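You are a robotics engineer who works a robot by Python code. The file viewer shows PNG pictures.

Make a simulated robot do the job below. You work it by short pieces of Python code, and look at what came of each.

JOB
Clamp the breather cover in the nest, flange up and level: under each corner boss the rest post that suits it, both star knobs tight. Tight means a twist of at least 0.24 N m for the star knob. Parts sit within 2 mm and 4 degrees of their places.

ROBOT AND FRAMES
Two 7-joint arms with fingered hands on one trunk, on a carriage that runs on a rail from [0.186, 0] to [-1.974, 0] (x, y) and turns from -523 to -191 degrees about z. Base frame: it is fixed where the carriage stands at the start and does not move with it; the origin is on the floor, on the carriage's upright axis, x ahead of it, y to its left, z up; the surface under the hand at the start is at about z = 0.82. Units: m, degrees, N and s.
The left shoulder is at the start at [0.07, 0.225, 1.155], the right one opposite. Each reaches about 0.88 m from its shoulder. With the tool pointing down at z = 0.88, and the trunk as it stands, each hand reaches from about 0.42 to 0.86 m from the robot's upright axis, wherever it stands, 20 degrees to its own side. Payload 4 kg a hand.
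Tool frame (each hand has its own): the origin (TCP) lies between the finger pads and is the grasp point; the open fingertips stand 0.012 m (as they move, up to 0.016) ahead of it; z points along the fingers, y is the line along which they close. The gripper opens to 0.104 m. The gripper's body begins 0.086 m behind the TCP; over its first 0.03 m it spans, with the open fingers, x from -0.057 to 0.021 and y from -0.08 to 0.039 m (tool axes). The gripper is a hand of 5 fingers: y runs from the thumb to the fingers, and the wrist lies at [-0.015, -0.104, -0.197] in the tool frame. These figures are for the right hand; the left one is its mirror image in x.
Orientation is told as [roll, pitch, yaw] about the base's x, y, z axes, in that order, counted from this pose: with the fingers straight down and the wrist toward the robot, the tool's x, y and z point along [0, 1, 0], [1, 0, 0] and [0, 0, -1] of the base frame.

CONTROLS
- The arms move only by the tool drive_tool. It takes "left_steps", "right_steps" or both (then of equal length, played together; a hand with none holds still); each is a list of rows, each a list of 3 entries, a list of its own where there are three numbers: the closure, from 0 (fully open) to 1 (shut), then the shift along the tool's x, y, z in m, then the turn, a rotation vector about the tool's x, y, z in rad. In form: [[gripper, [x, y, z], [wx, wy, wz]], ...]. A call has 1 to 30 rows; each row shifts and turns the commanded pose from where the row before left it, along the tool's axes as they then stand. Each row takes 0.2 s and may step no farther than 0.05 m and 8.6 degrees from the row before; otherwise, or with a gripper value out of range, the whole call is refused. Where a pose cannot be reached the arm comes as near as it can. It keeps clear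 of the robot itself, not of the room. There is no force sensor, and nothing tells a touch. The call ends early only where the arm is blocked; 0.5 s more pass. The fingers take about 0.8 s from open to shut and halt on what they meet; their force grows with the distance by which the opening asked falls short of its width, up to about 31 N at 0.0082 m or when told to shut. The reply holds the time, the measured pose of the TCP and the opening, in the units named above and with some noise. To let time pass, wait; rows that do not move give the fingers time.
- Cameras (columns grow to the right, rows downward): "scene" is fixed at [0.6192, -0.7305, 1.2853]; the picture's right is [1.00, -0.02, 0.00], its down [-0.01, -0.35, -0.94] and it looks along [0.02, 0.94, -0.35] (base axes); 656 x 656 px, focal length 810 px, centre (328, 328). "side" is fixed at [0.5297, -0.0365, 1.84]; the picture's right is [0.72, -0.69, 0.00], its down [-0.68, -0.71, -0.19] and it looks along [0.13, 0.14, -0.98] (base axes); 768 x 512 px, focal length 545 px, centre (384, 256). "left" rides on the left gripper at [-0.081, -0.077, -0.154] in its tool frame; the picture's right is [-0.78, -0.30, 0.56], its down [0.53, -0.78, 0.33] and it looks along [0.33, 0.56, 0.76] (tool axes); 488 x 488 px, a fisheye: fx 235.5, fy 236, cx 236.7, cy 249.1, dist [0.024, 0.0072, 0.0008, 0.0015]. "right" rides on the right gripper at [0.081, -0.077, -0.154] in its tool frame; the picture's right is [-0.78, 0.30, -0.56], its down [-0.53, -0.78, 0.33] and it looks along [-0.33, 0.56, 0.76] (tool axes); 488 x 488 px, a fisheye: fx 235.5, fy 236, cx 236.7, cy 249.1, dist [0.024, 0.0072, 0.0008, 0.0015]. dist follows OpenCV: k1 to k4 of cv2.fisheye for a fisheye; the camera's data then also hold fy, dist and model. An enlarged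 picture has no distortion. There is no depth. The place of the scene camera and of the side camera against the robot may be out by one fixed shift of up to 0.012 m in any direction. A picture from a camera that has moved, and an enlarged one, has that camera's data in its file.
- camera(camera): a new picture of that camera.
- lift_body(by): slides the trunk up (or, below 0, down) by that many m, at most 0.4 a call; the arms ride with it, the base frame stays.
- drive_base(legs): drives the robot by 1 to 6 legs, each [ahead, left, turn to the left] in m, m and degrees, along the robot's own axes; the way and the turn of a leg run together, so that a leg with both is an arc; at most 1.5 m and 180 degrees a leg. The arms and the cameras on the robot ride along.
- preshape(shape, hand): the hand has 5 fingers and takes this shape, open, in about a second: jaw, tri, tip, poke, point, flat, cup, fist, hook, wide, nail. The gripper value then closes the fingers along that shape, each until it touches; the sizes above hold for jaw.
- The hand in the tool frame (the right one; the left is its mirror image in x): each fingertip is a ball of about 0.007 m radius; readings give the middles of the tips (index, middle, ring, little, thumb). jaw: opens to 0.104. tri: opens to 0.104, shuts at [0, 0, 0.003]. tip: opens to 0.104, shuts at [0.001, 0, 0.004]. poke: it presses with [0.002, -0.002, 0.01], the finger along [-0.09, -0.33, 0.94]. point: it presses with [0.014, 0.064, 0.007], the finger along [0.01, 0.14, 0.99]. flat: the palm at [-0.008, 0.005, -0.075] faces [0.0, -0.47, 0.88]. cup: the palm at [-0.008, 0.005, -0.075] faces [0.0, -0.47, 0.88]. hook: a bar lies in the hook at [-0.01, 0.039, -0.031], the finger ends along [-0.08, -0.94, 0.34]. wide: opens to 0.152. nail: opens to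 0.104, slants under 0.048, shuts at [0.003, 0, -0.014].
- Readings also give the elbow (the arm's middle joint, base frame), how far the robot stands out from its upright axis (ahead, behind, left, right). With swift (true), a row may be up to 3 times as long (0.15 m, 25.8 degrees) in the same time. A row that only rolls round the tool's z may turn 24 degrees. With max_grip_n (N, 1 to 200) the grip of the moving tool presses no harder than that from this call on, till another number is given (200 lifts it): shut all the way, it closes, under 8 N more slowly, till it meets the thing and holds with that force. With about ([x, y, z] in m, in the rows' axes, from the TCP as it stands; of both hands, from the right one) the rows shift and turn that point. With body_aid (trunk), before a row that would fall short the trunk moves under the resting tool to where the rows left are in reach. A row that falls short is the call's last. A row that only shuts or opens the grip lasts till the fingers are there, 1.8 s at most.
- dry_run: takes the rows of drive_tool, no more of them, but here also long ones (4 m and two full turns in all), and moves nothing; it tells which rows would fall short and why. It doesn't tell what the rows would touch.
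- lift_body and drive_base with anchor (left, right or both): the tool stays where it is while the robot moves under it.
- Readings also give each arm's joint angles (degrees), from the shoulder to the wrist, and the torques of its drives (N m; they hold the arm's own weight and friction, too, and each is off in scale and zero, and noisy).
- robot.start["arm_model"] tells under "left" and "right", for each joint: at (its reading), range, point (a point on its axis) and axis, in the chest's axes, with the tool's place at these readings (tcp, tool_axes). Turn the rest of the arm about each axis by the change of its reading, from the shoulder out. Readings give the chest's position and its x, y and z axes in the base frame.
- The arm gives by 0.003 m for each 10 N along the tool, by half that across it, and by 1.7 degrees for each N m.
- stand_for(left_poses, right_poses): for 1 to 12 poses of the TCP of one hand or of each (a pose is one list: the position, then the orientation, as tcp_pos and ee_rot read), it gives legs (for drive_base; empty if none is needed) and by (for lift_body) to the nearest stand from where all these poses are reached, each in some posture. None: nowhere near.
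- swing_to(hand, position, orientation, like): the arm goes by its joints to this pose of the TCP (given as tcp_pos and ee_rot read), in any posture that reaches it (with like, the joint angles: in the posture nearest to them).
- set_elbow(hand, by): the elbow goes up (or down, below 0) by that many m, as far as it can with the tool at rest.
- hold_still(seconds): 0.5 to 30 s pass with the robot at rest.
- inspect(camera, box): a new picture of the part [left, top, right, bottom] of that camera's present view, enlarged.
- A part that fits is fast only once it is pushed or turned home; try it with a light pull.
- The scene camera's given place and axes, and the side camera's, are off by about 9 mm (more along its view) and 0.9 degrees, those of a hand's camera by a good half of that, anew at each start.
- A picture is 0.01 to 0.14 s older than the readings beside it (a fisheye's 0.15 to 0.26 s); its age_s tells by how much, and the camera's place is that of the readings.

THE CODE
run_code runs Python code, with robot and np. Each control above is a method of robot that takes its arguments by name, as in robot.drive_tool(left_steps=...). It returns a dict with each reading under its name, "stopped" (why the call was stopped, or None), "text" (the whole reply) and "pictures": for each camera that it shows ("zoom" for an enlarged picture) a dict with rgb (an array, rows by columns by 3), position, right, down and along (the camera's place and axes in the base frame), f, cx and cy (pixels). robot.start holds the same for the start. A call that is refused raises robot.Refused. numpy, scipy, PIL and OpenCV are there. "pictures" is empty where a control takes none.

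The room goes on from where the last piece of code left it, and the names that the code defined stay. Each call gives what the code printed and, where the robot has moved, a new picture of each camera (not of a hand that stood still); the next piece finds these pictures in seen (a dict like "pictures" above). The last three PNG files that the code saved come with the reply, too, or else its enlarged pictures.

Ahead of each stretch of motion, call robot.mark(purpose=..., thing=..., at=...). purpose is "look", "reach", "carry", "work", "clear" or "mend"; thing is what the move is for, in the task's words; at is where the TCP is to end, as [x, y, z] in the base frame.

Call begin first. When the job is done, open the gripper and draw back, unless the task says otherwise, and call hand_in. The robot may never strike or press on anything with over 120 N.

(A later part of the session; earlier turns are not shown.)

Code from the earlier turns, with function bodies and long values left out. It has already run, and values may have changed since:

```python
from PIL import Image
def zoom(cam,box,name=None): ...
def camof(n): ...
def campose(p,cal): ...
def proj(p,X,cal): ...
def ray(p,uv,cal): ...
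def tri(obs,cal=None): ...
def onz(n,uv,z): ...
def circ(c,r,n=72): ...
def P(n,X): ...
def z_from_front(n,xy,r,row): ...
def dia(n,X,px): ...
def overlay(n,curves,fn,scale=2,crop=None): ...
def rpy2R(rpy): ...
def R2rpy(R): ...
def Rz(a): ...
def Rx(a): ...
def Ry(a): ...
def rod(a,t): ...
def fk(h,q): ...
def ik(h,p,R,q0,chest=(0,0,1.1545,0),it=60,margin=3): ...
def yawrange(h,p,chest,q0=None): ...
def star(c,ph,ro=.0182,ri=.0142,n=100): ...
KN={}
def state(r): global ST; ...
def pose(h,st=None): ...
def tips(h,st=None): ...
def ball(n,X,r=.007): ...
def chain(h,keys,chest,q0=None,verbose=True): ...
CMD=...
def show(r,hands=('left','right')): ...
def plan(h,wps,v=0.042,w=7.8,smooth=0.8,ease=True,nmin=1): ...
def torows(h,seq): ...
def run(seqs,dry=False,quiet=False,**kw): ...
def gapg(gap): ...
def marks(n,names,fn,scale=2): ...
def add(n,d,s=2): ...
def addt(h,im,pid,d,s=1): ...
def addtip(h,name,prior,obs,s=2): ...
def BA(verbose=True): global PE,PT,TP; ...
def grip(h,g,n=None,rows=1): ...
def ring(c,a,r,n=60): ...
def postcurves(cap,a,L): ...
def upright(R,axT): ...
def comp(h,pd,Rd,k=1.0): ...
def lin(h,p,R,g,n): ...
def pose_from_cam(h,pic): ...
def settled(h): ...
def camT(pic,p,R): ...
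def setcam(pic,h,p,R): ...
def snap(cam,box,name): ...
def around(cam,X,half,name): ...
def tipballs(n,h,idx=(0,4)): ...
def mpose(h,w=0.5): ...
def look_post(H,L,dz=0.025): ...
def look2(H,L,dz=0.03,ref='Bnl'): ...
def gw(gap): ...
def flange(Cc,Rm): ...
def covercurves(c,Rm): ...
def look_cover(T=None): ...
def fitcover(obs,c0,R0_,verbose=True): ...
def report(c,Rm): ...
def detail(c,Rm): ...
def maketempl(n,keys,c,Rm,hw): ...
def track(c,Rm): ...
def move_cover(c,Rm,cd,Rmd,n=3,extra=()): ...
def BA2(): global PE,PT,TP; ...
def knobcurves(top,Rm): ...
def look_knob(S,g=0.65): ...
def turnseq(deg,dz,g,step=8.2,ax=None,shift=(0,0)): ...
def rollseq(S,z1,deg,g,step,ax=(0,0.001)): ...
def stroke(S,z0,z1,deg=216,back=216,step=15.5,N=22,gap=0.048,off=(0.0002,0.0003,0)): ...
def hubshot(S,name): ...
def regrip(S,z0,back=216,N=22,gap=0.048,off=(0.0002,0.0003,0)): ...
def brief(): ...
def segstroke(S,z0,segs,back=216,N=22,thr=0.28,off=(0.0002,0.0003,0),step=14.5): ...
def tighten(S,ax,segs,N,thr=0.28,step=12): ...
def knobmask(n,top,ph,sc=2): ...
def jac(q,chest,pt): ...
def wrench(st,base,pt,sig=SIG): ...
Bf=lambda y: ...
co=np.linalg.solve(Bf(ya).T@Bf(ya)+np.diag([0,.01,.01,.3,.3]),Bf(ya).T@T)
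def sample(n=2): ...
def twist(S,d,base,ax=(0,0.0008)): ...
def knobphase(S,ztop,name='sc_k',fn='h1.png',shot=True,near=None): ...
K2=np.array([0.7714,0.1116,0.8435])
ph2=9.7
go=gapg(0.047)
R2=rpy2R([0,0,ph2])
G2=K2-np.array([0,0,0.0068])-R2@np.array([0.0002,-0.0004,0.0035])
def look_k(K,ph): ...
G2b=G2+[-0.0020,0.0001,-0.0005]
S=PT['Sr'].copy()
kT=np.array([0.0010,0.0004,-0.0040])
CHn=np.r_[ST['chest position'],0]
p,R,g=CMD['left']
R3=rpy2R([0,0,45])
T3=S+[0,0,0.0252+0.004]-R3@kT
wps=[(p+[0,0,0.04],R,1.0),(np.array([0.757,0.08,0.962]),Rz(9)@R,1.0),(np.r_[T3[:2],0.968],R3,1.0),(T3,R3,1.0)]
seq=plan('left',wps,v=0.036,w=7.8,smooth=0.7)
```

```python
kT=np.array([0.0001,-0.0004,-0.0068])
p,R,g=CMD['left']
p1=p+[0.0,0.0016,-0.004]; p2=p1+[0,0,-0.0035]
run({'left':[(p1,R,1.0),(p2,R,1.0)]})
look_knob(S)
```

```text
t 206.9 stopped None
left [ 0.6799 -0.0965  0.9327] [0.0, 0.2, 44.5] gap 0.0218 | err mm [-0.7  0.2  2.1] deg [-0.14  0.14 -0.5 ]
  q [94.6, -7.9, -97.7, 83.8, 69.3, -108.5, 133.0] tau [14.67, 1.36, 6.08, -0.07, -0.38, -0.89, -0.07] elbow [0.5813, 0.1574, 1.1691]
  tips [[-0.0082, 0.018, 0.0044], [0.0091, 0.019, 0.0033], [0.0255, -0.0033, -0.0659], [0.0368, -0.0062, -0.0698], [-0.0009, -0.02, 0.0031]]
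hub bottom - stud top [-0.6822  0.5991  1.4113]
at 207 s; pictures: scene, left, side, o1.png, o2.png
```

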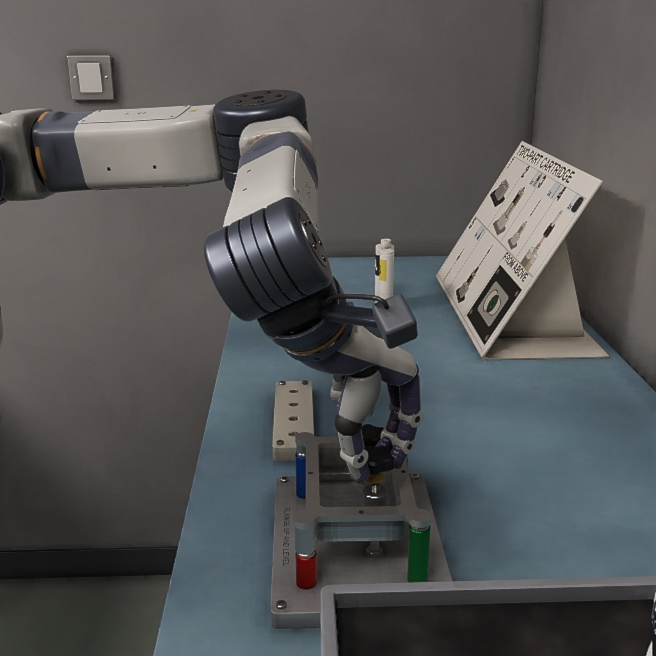

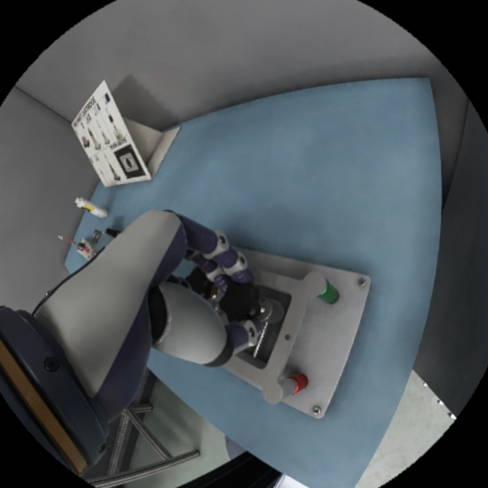

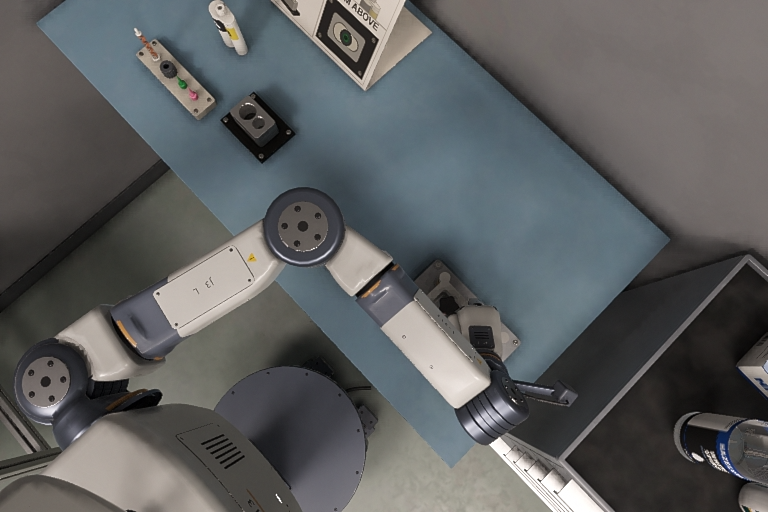

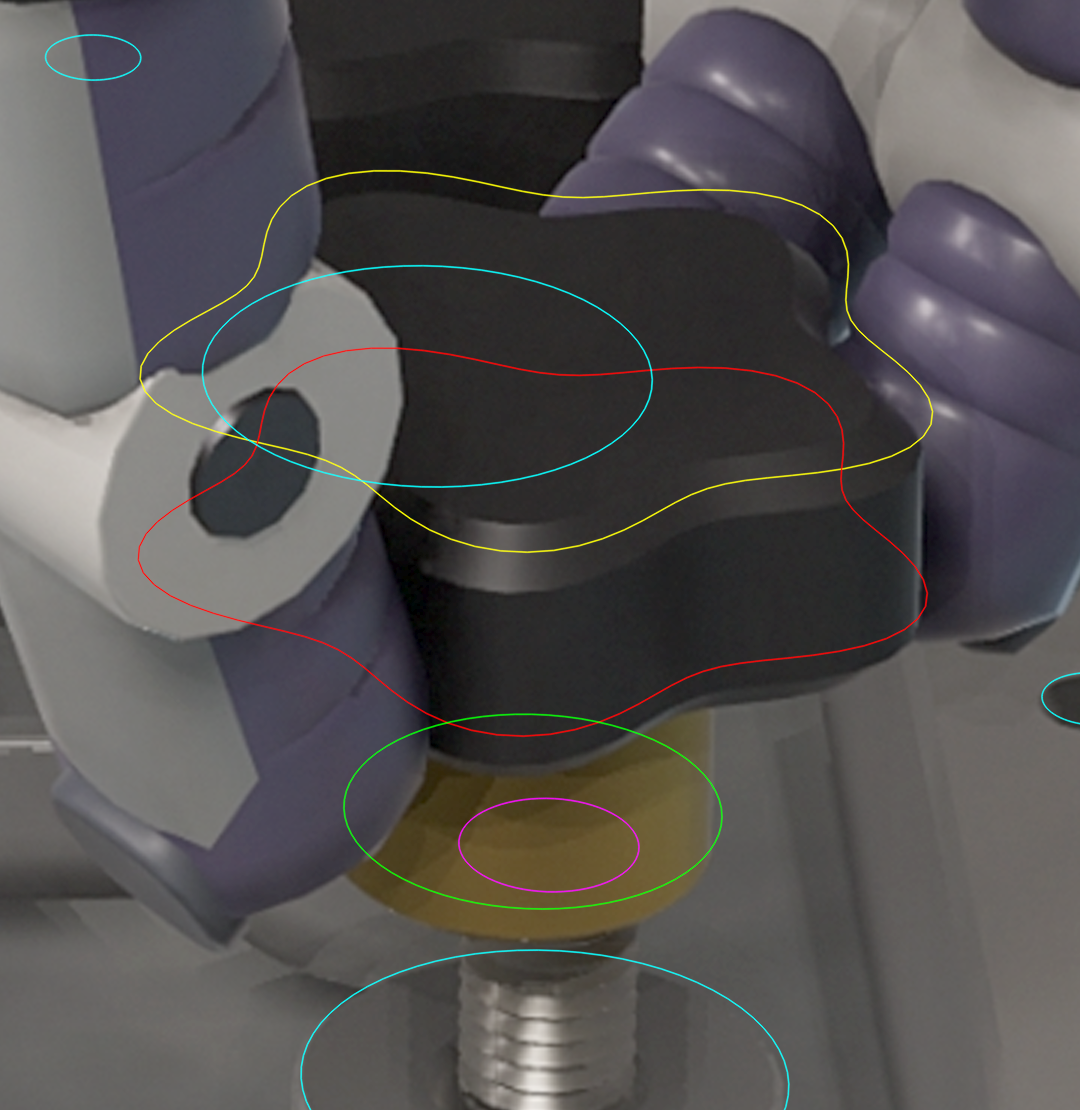

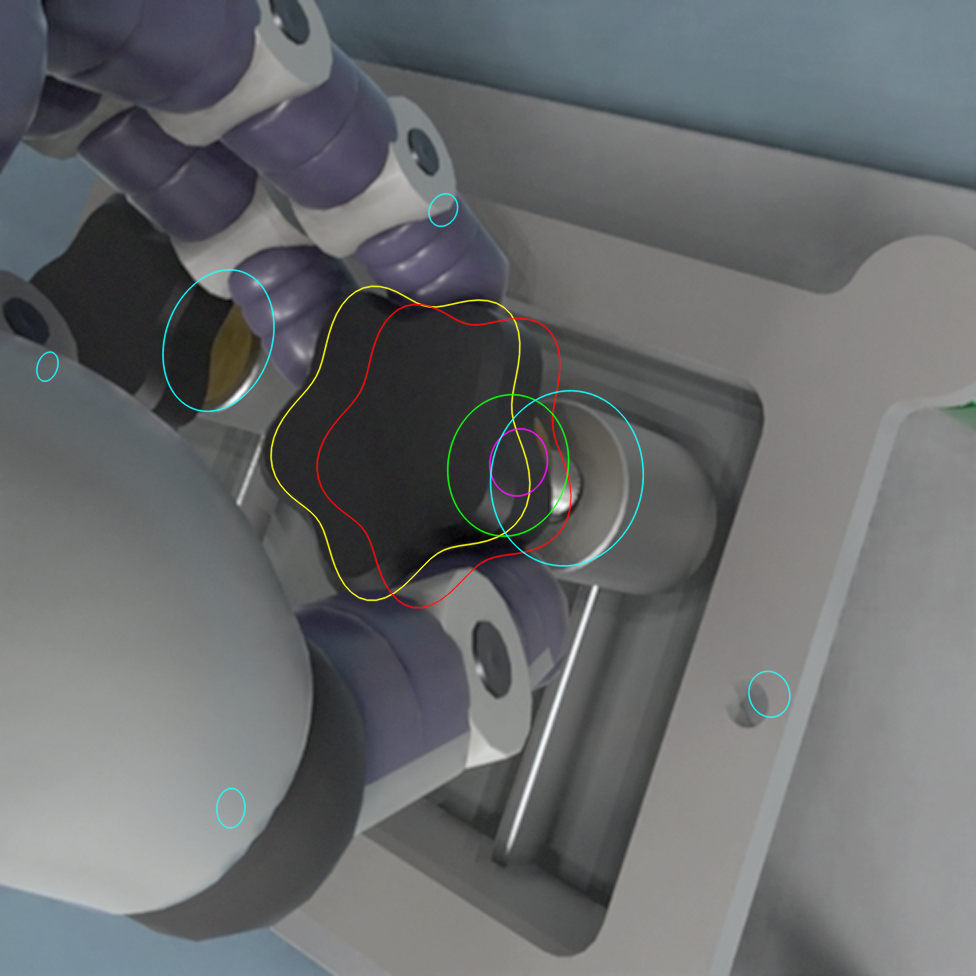

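```python
look_knob(S)
```

```text
hub bottom - stud top [-0.6822  0.5991  1.4113]
at 207 s; pictures: o1.png, o2.png
```

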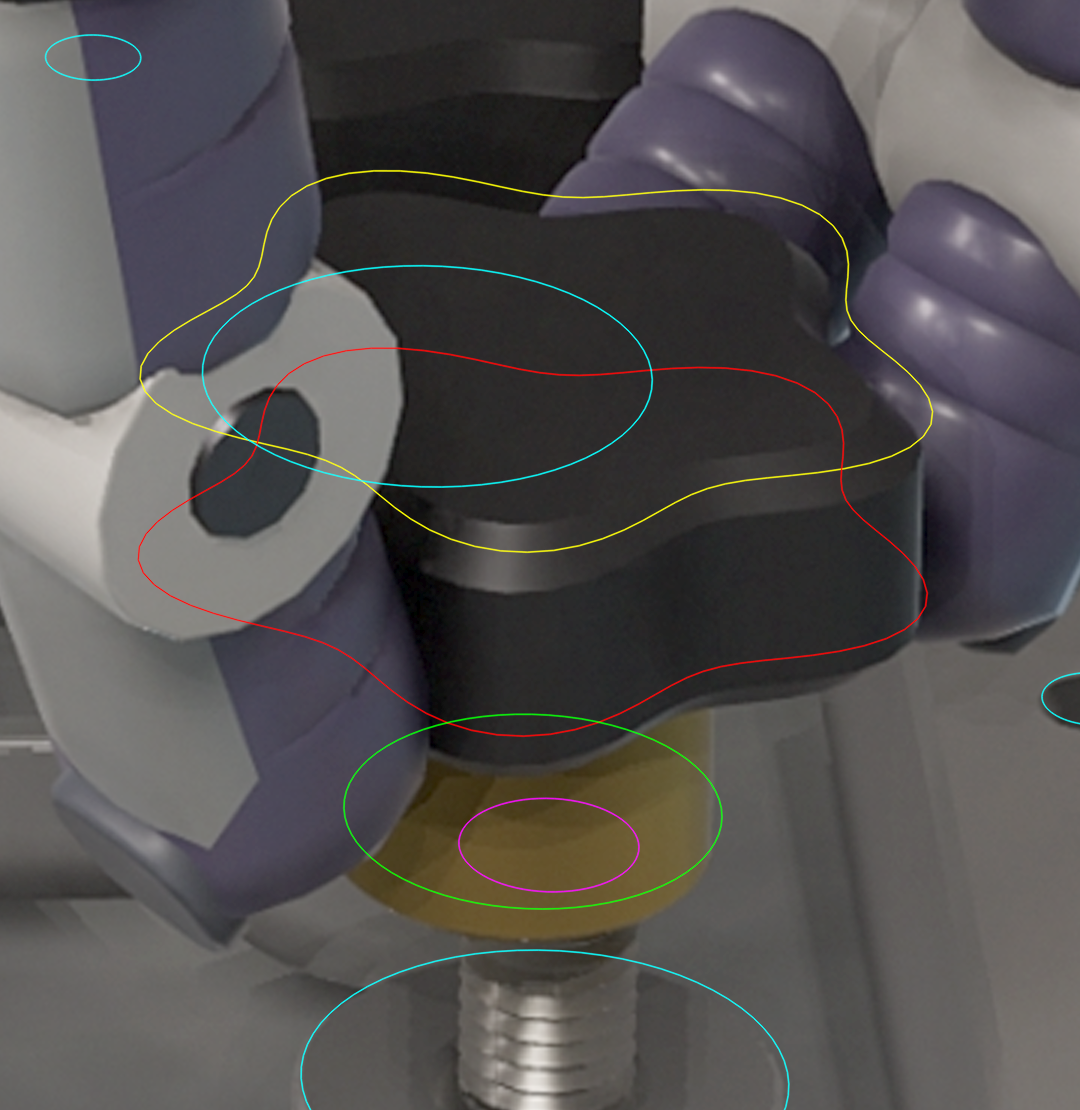

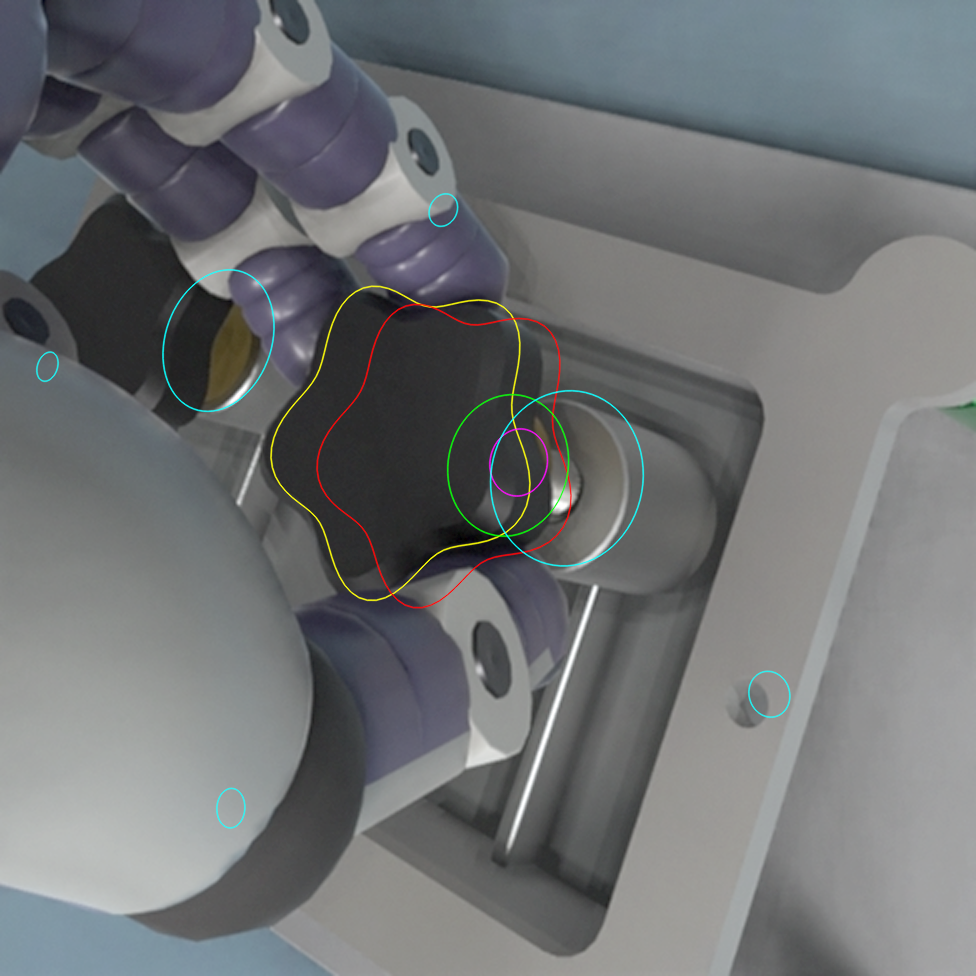

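```python
p,R,g=CMD['left']
p1=p+[0.0010,0.0003,-0.0004]
run({'left':[(p1,R,1.0),(p1+[0,0,-0.0014],R,1.0),(p1+[0,0,-0.0028],R,1.0)]})
look_knob(S)
```

```text
t 207.8 stopped None
left [ 0.6812 -0.0979  0.9304] [-0.1, 0.1, 44.6] gap 0.0218 | err mm [-0.4 -1.5  3. ] deg [-0.14  0.   -0.4 ]
  q [94.4, -8.0, -97.8, 83.6, 69.1, -108.3, 133.0] tau [12.59, 0.66, 5.06, -0.4, -0.21, -0.74, -0.12] elbow [0.5813, 0.1584, 1.1693]
  tips [[-0.0082, 0.018, 0.0044], [0.0091, 0.019, 0.0033], [0.0255, -0.0033, -0.0659], [0.0368, -0.0062, -0.0698], [-0.0002, -0.0204, 0.0031]]
hub bottom - stud top [ 0.6636 -0.8019 -0.8896]
at 208 s; pictures: scene, side, o1.png, o2.png
```

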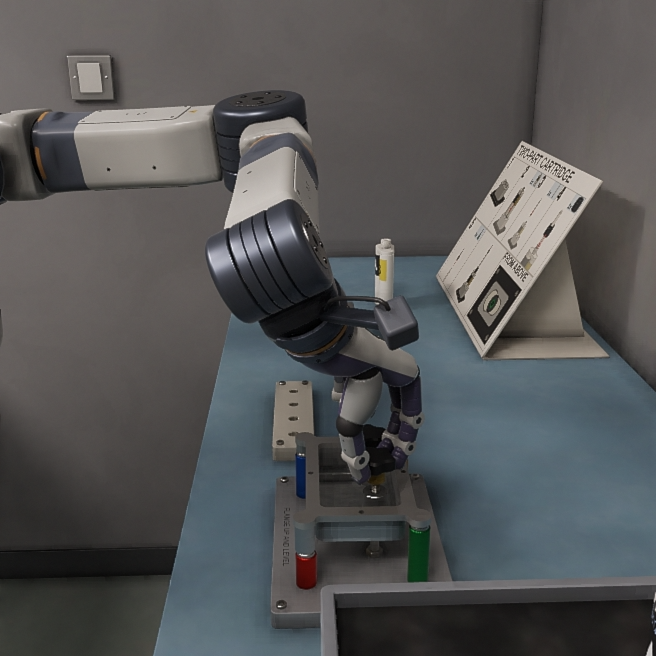

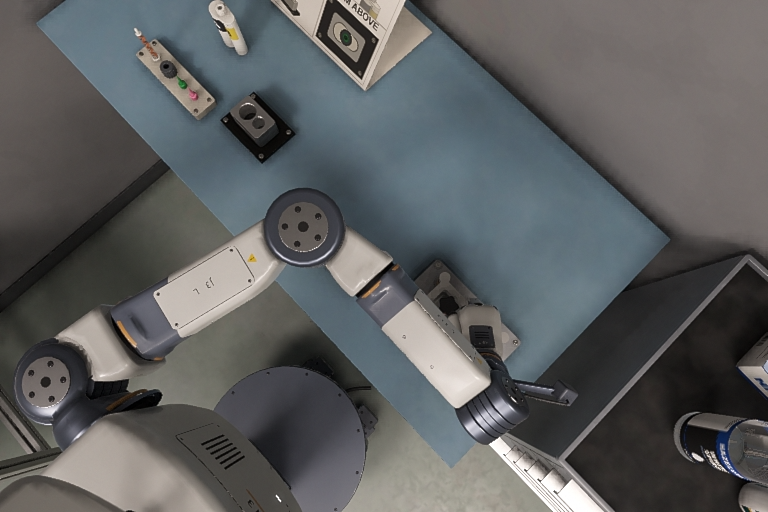

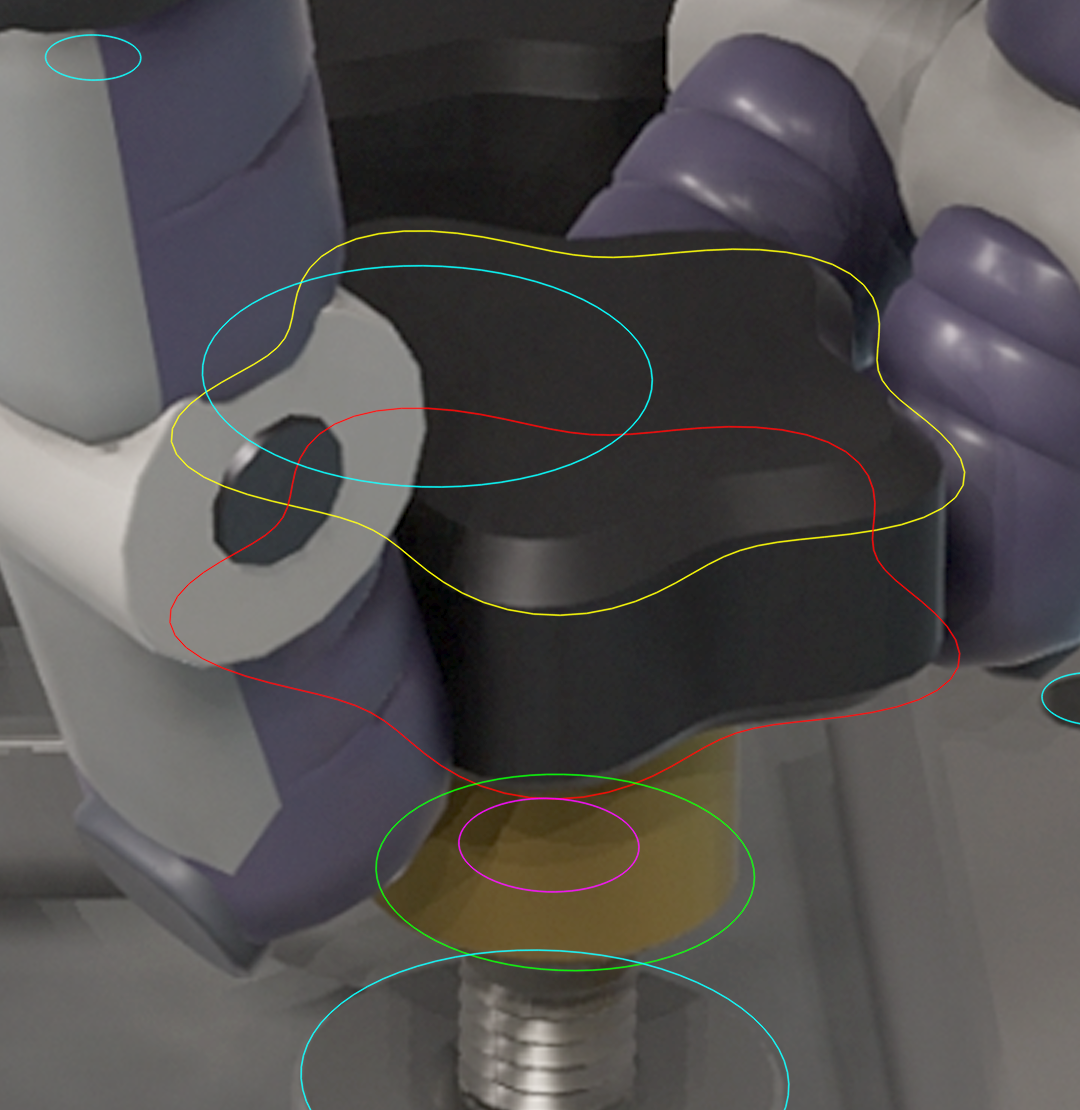

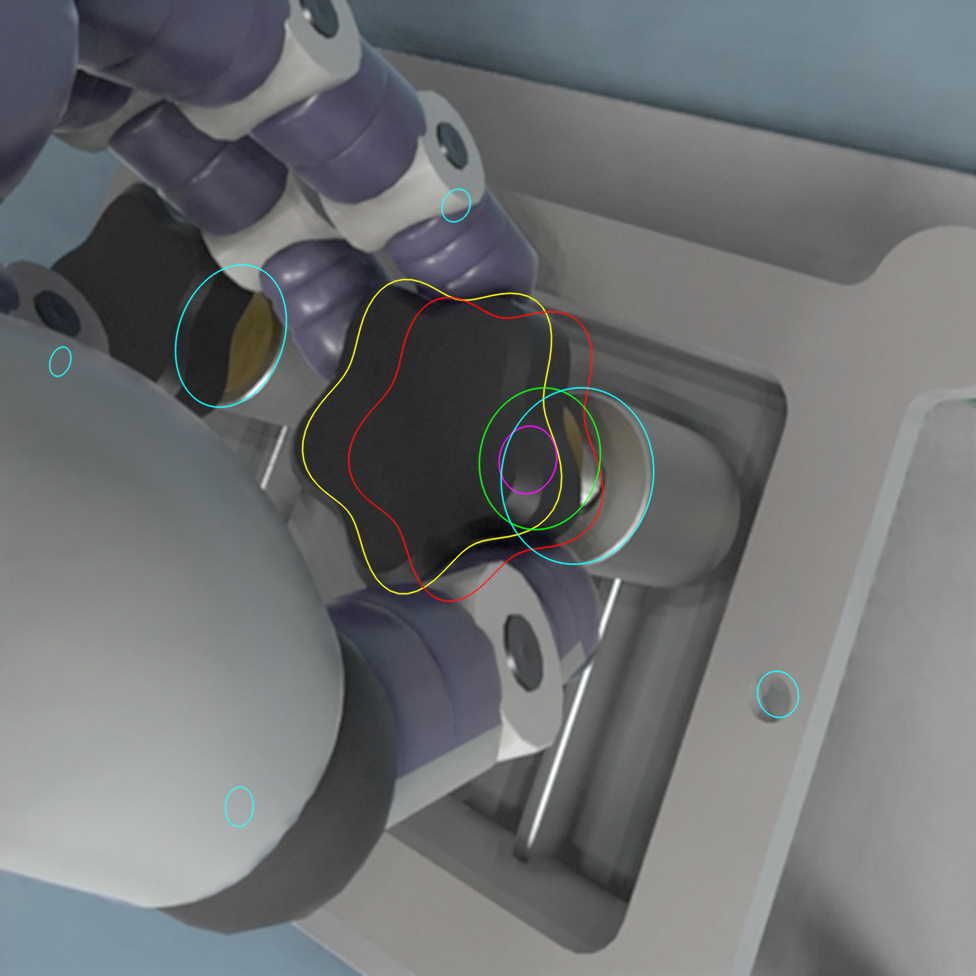

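```python
robot.mark(purpose='work',thing='second star knob',at=[0.6802,-0.0974,0.921])
r=run({'left':turnseq(-80,-0.0015,1.0,step=10,shift=(-0.0003,-0.0001))})
look_knob(S)
```

```text
t 209.8 stopped None
left [ 0.6797 -0.0965  0.927 ] [-0.4, 0.1, -35.0] gap 0.0218 | err mm [-1.5  0.6  1.1] deg [-0.27  0.31  0.  ]
  q [93.9, 14.9, -98.2, 104.7, 58.8, -62.6, 65.0] tau [15.4, 2.71, 8.09, -1.25, -1.05, -0.5, -0.19] elbow [0.5825, 0.292, 1.1671]
  tips [[-0.0082, 0.018, 0.0044], [0.0104, 0.0191, 0.0029], [0.0255, -0.0033, -0.0659], [0.0368, -0.0062, -0.0698], [-0.0002, -0.0204, 0.0031]]
hub bottom - stud top [-0.8513  1.0777 -4.2897]
at 210 s; pictures: scene, left, side, o1.png, o2.png
```

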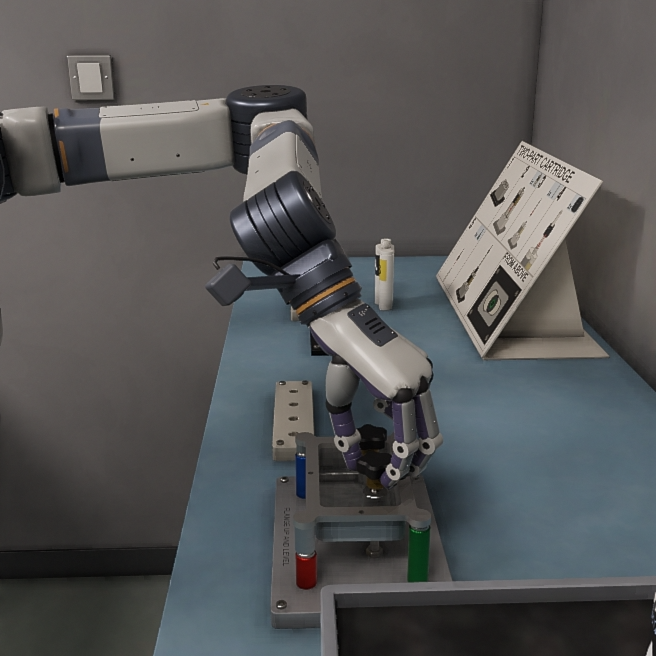

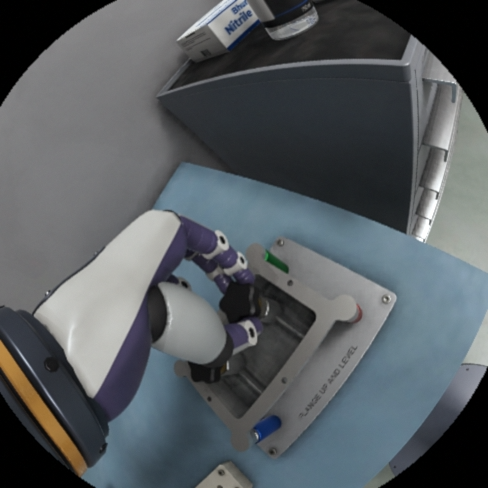

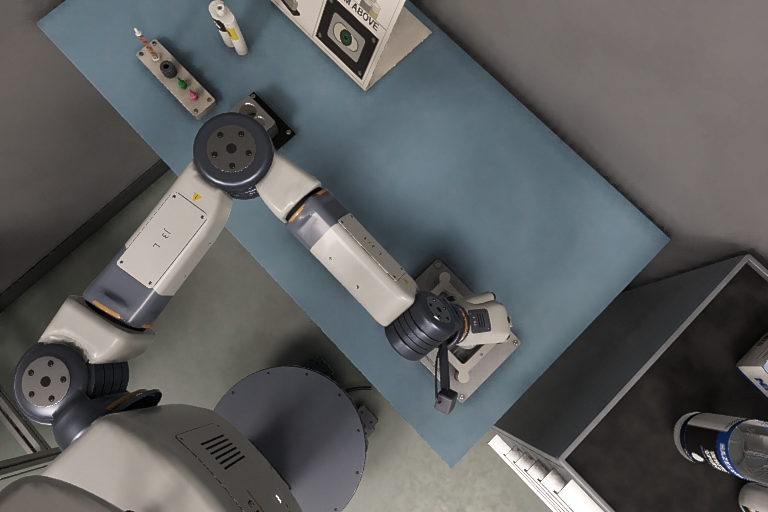

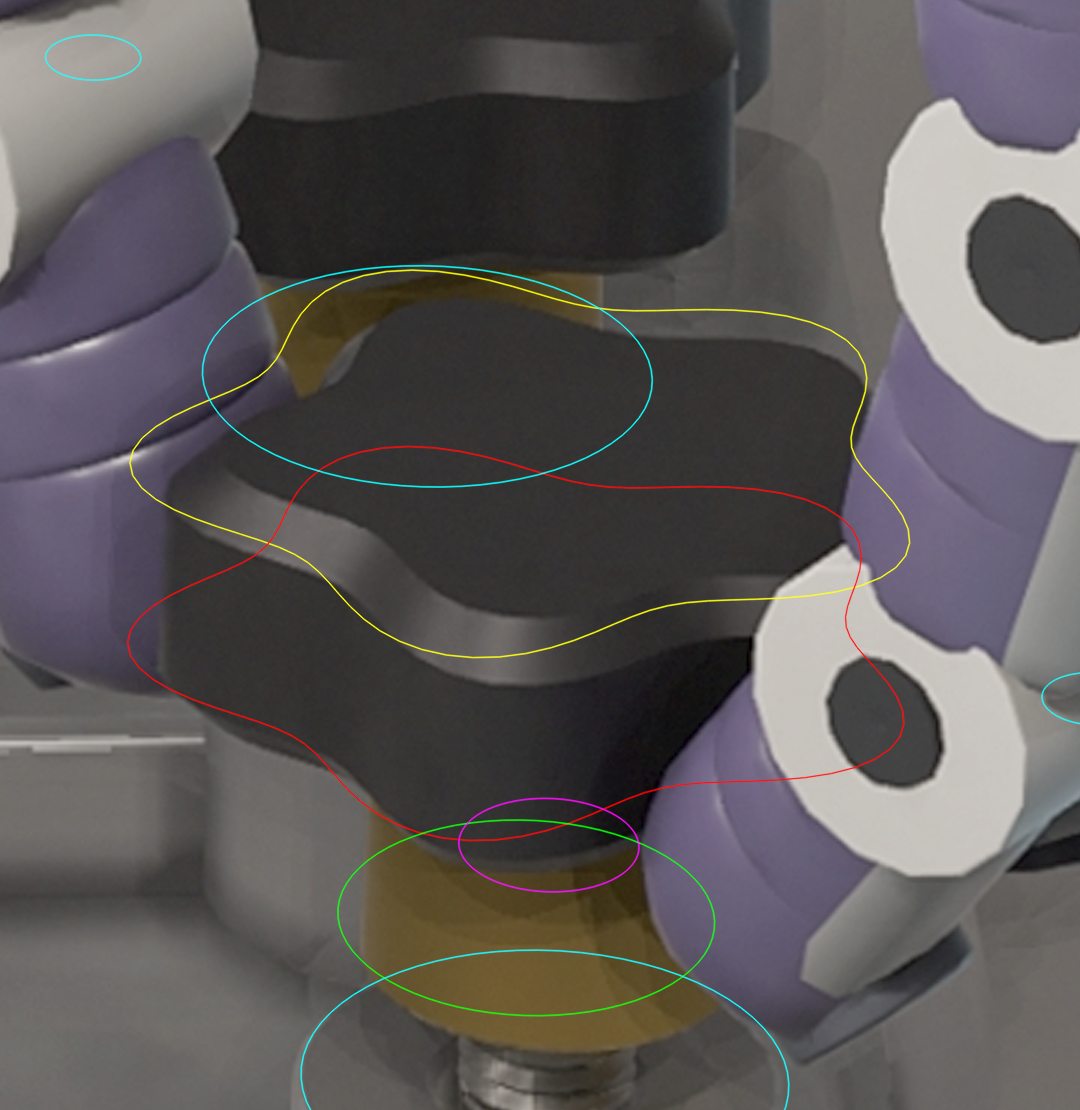

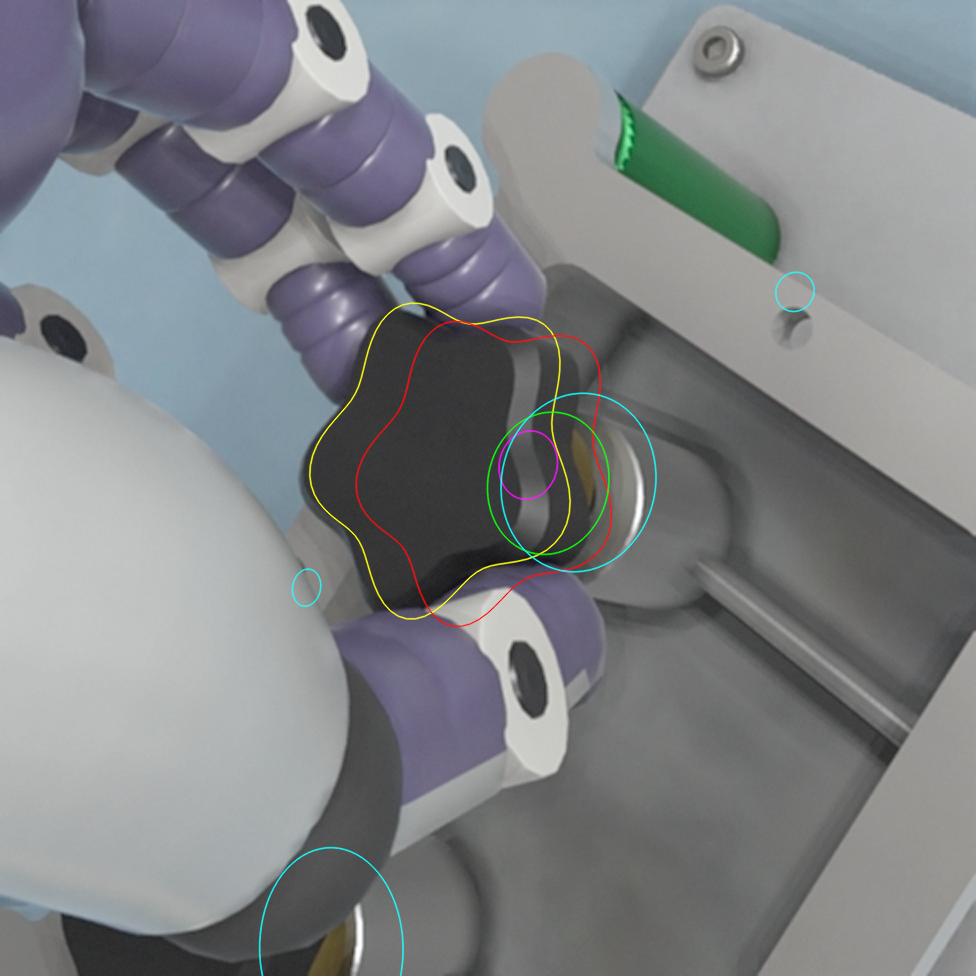

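```python
y=np.array([ST['left_ee_rot'][2]]); print(wrench(ST,(Bf(y)@co)[0],np.r_[S[:2],0.92])[0].round(2))
keep=list(CMD['left']); a=turnseq(-36,-0.0013,1.0,step=12,shift=(-0.0010,-0.0008)); CMD['left']=list(a[-1]); b=turnseq(-100,-0.0007,1.0,step=12.5); CMD['left']=keep
r=run({'left':a+b})
print(CMD['left'][0])
look_knob(S); im=hubshot(S,''); Image.fromarray(im).save('h1.png')
```

```text
[ 2.01  6.69  2.83  0.02 -0.03  0.05]
t 212.5 stopped None
left [ 0.6794 -0.0938  0.9252] [0.2, -0.1, -170.9] gap 0.0218 | err mm [-0.1  3.7  1.3] deg [-0.21  0.07  0.1 ]
  q [86.2, -8.8, -87.1, 45.1, 118.8, -105.7, -112.5] tau [16.07, -3.83, 5.41, 1.41, 1.14, 0.21, -0.21] elbow [0.5827, 0.1543, 1.1239]
  tips [[-0.0076, 0.0178, 0.0035], [0.0104, 0.0191, 0.0029], [0.0255, -0.0033, -0.0659], [0.0368, -0.0062, -0.0698], [0.0014, -0.0205, 0.003]]
[ 0.6795 -0.0975  0.9239]
hub bottom - stud top [-0.3918  3.4492 -6.0904]
hub near edge v 454.5 -> z 0.9054
at 213 s; pictures: scene, left, side, o1.png, o2.png, h1.png
```

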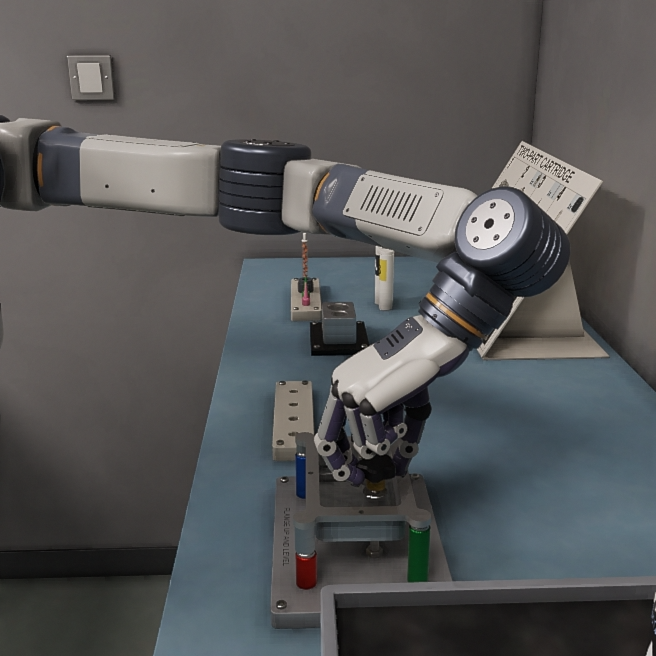

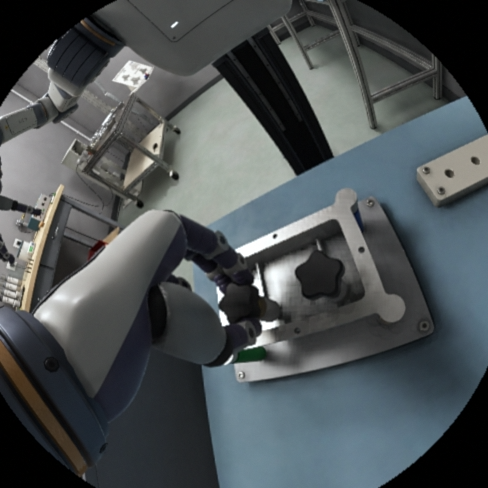

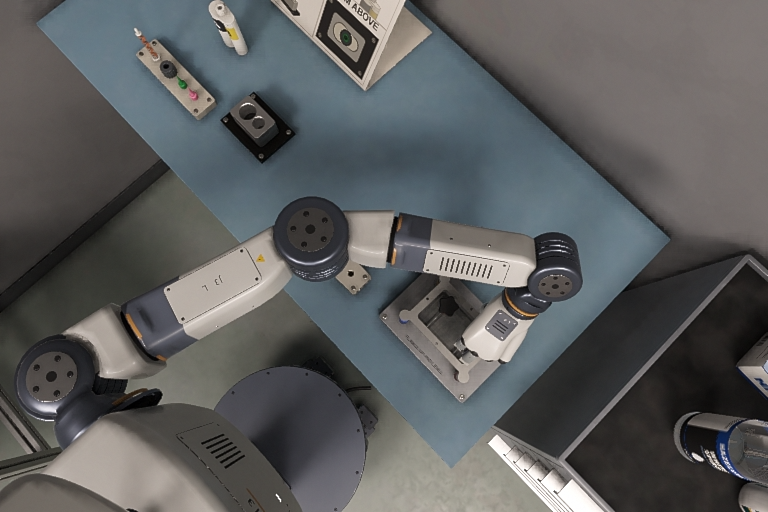

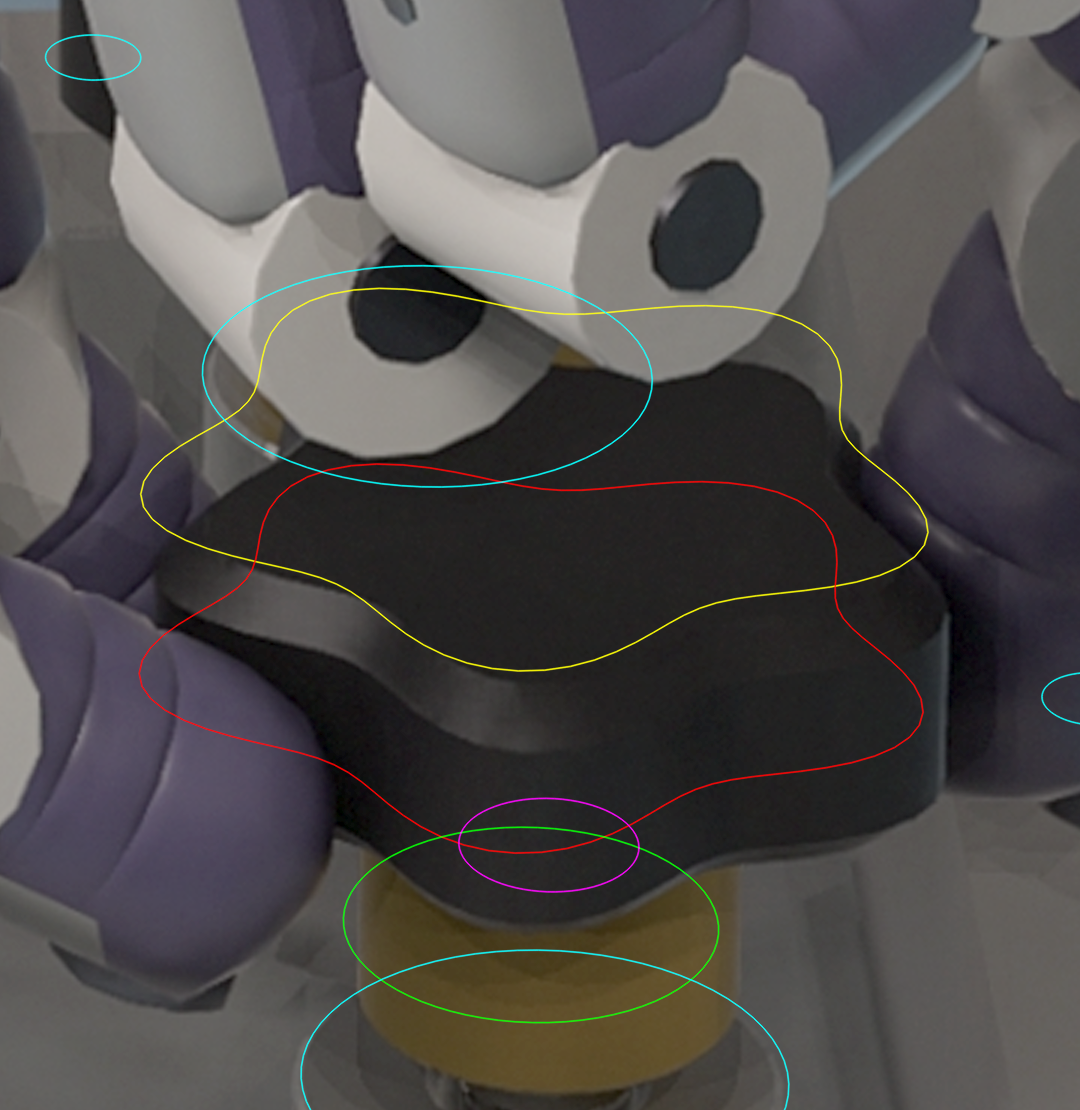

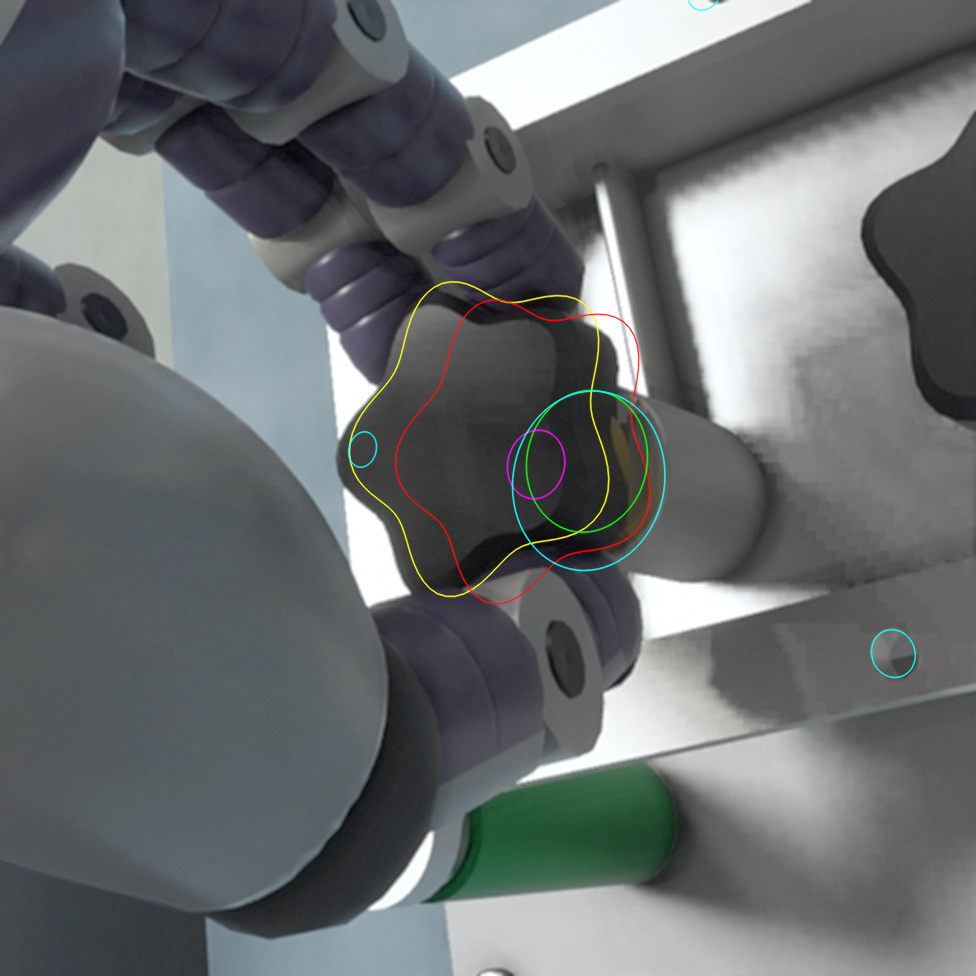

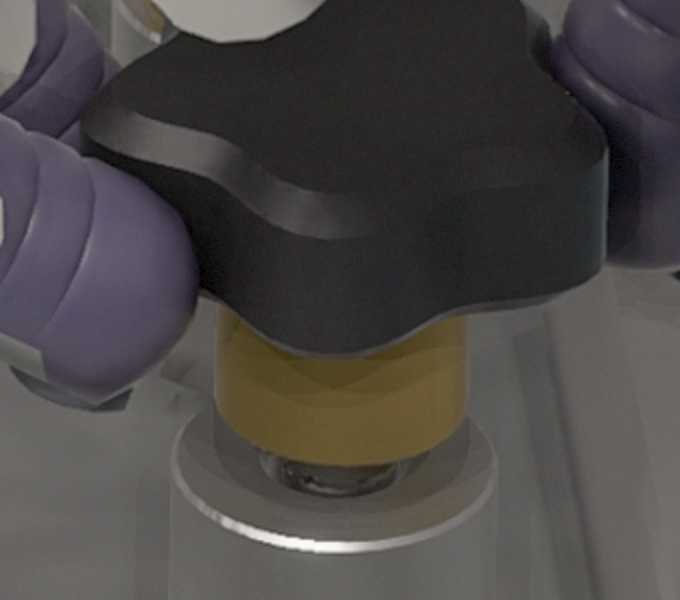

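```python
z=0.9255
r=stroke(S,z,z-0.0007,gap=0.046,off=(0.0,0.0005,0)); z-=0.00075
look_knob(S); im=hubshot(S,''); Image.fromarray(im).save('h1.png')
```

```text
t 220.3 stopped None
left [ 0.6804 -0.0963  0.9243] [0.2, -0.6, -171.2] gap 0.0233 | err mm [-0.8  0.4 -0.5] deg [-0.29  0.56 -0.2 ]
  q [85.4, -9.6, -86.0, 43.5, 117.5, -106.6, -113.1] tau [17.72, -2.48, 6.09, 1.59, 1.32, -0.86, -0.04] elbow [0.5797, 0.1469, 1.1227]
  tips [[-0.0093, 0.0193, 0.0028], [0.0095, 0.0195, 0.0039], [0.0255, -0.0033, -0.0659], [0.0372, -0.0057, -0.0706], [-0.0002, -0.0194, 0.0036]]
hub bottom - stud top [ 0.449   0.9226 -6.9929]
hub near edge v 459.5 -> z 0.9046
at 220 s; pictures: scene, side, o1.png, o2.png, h1.png
```

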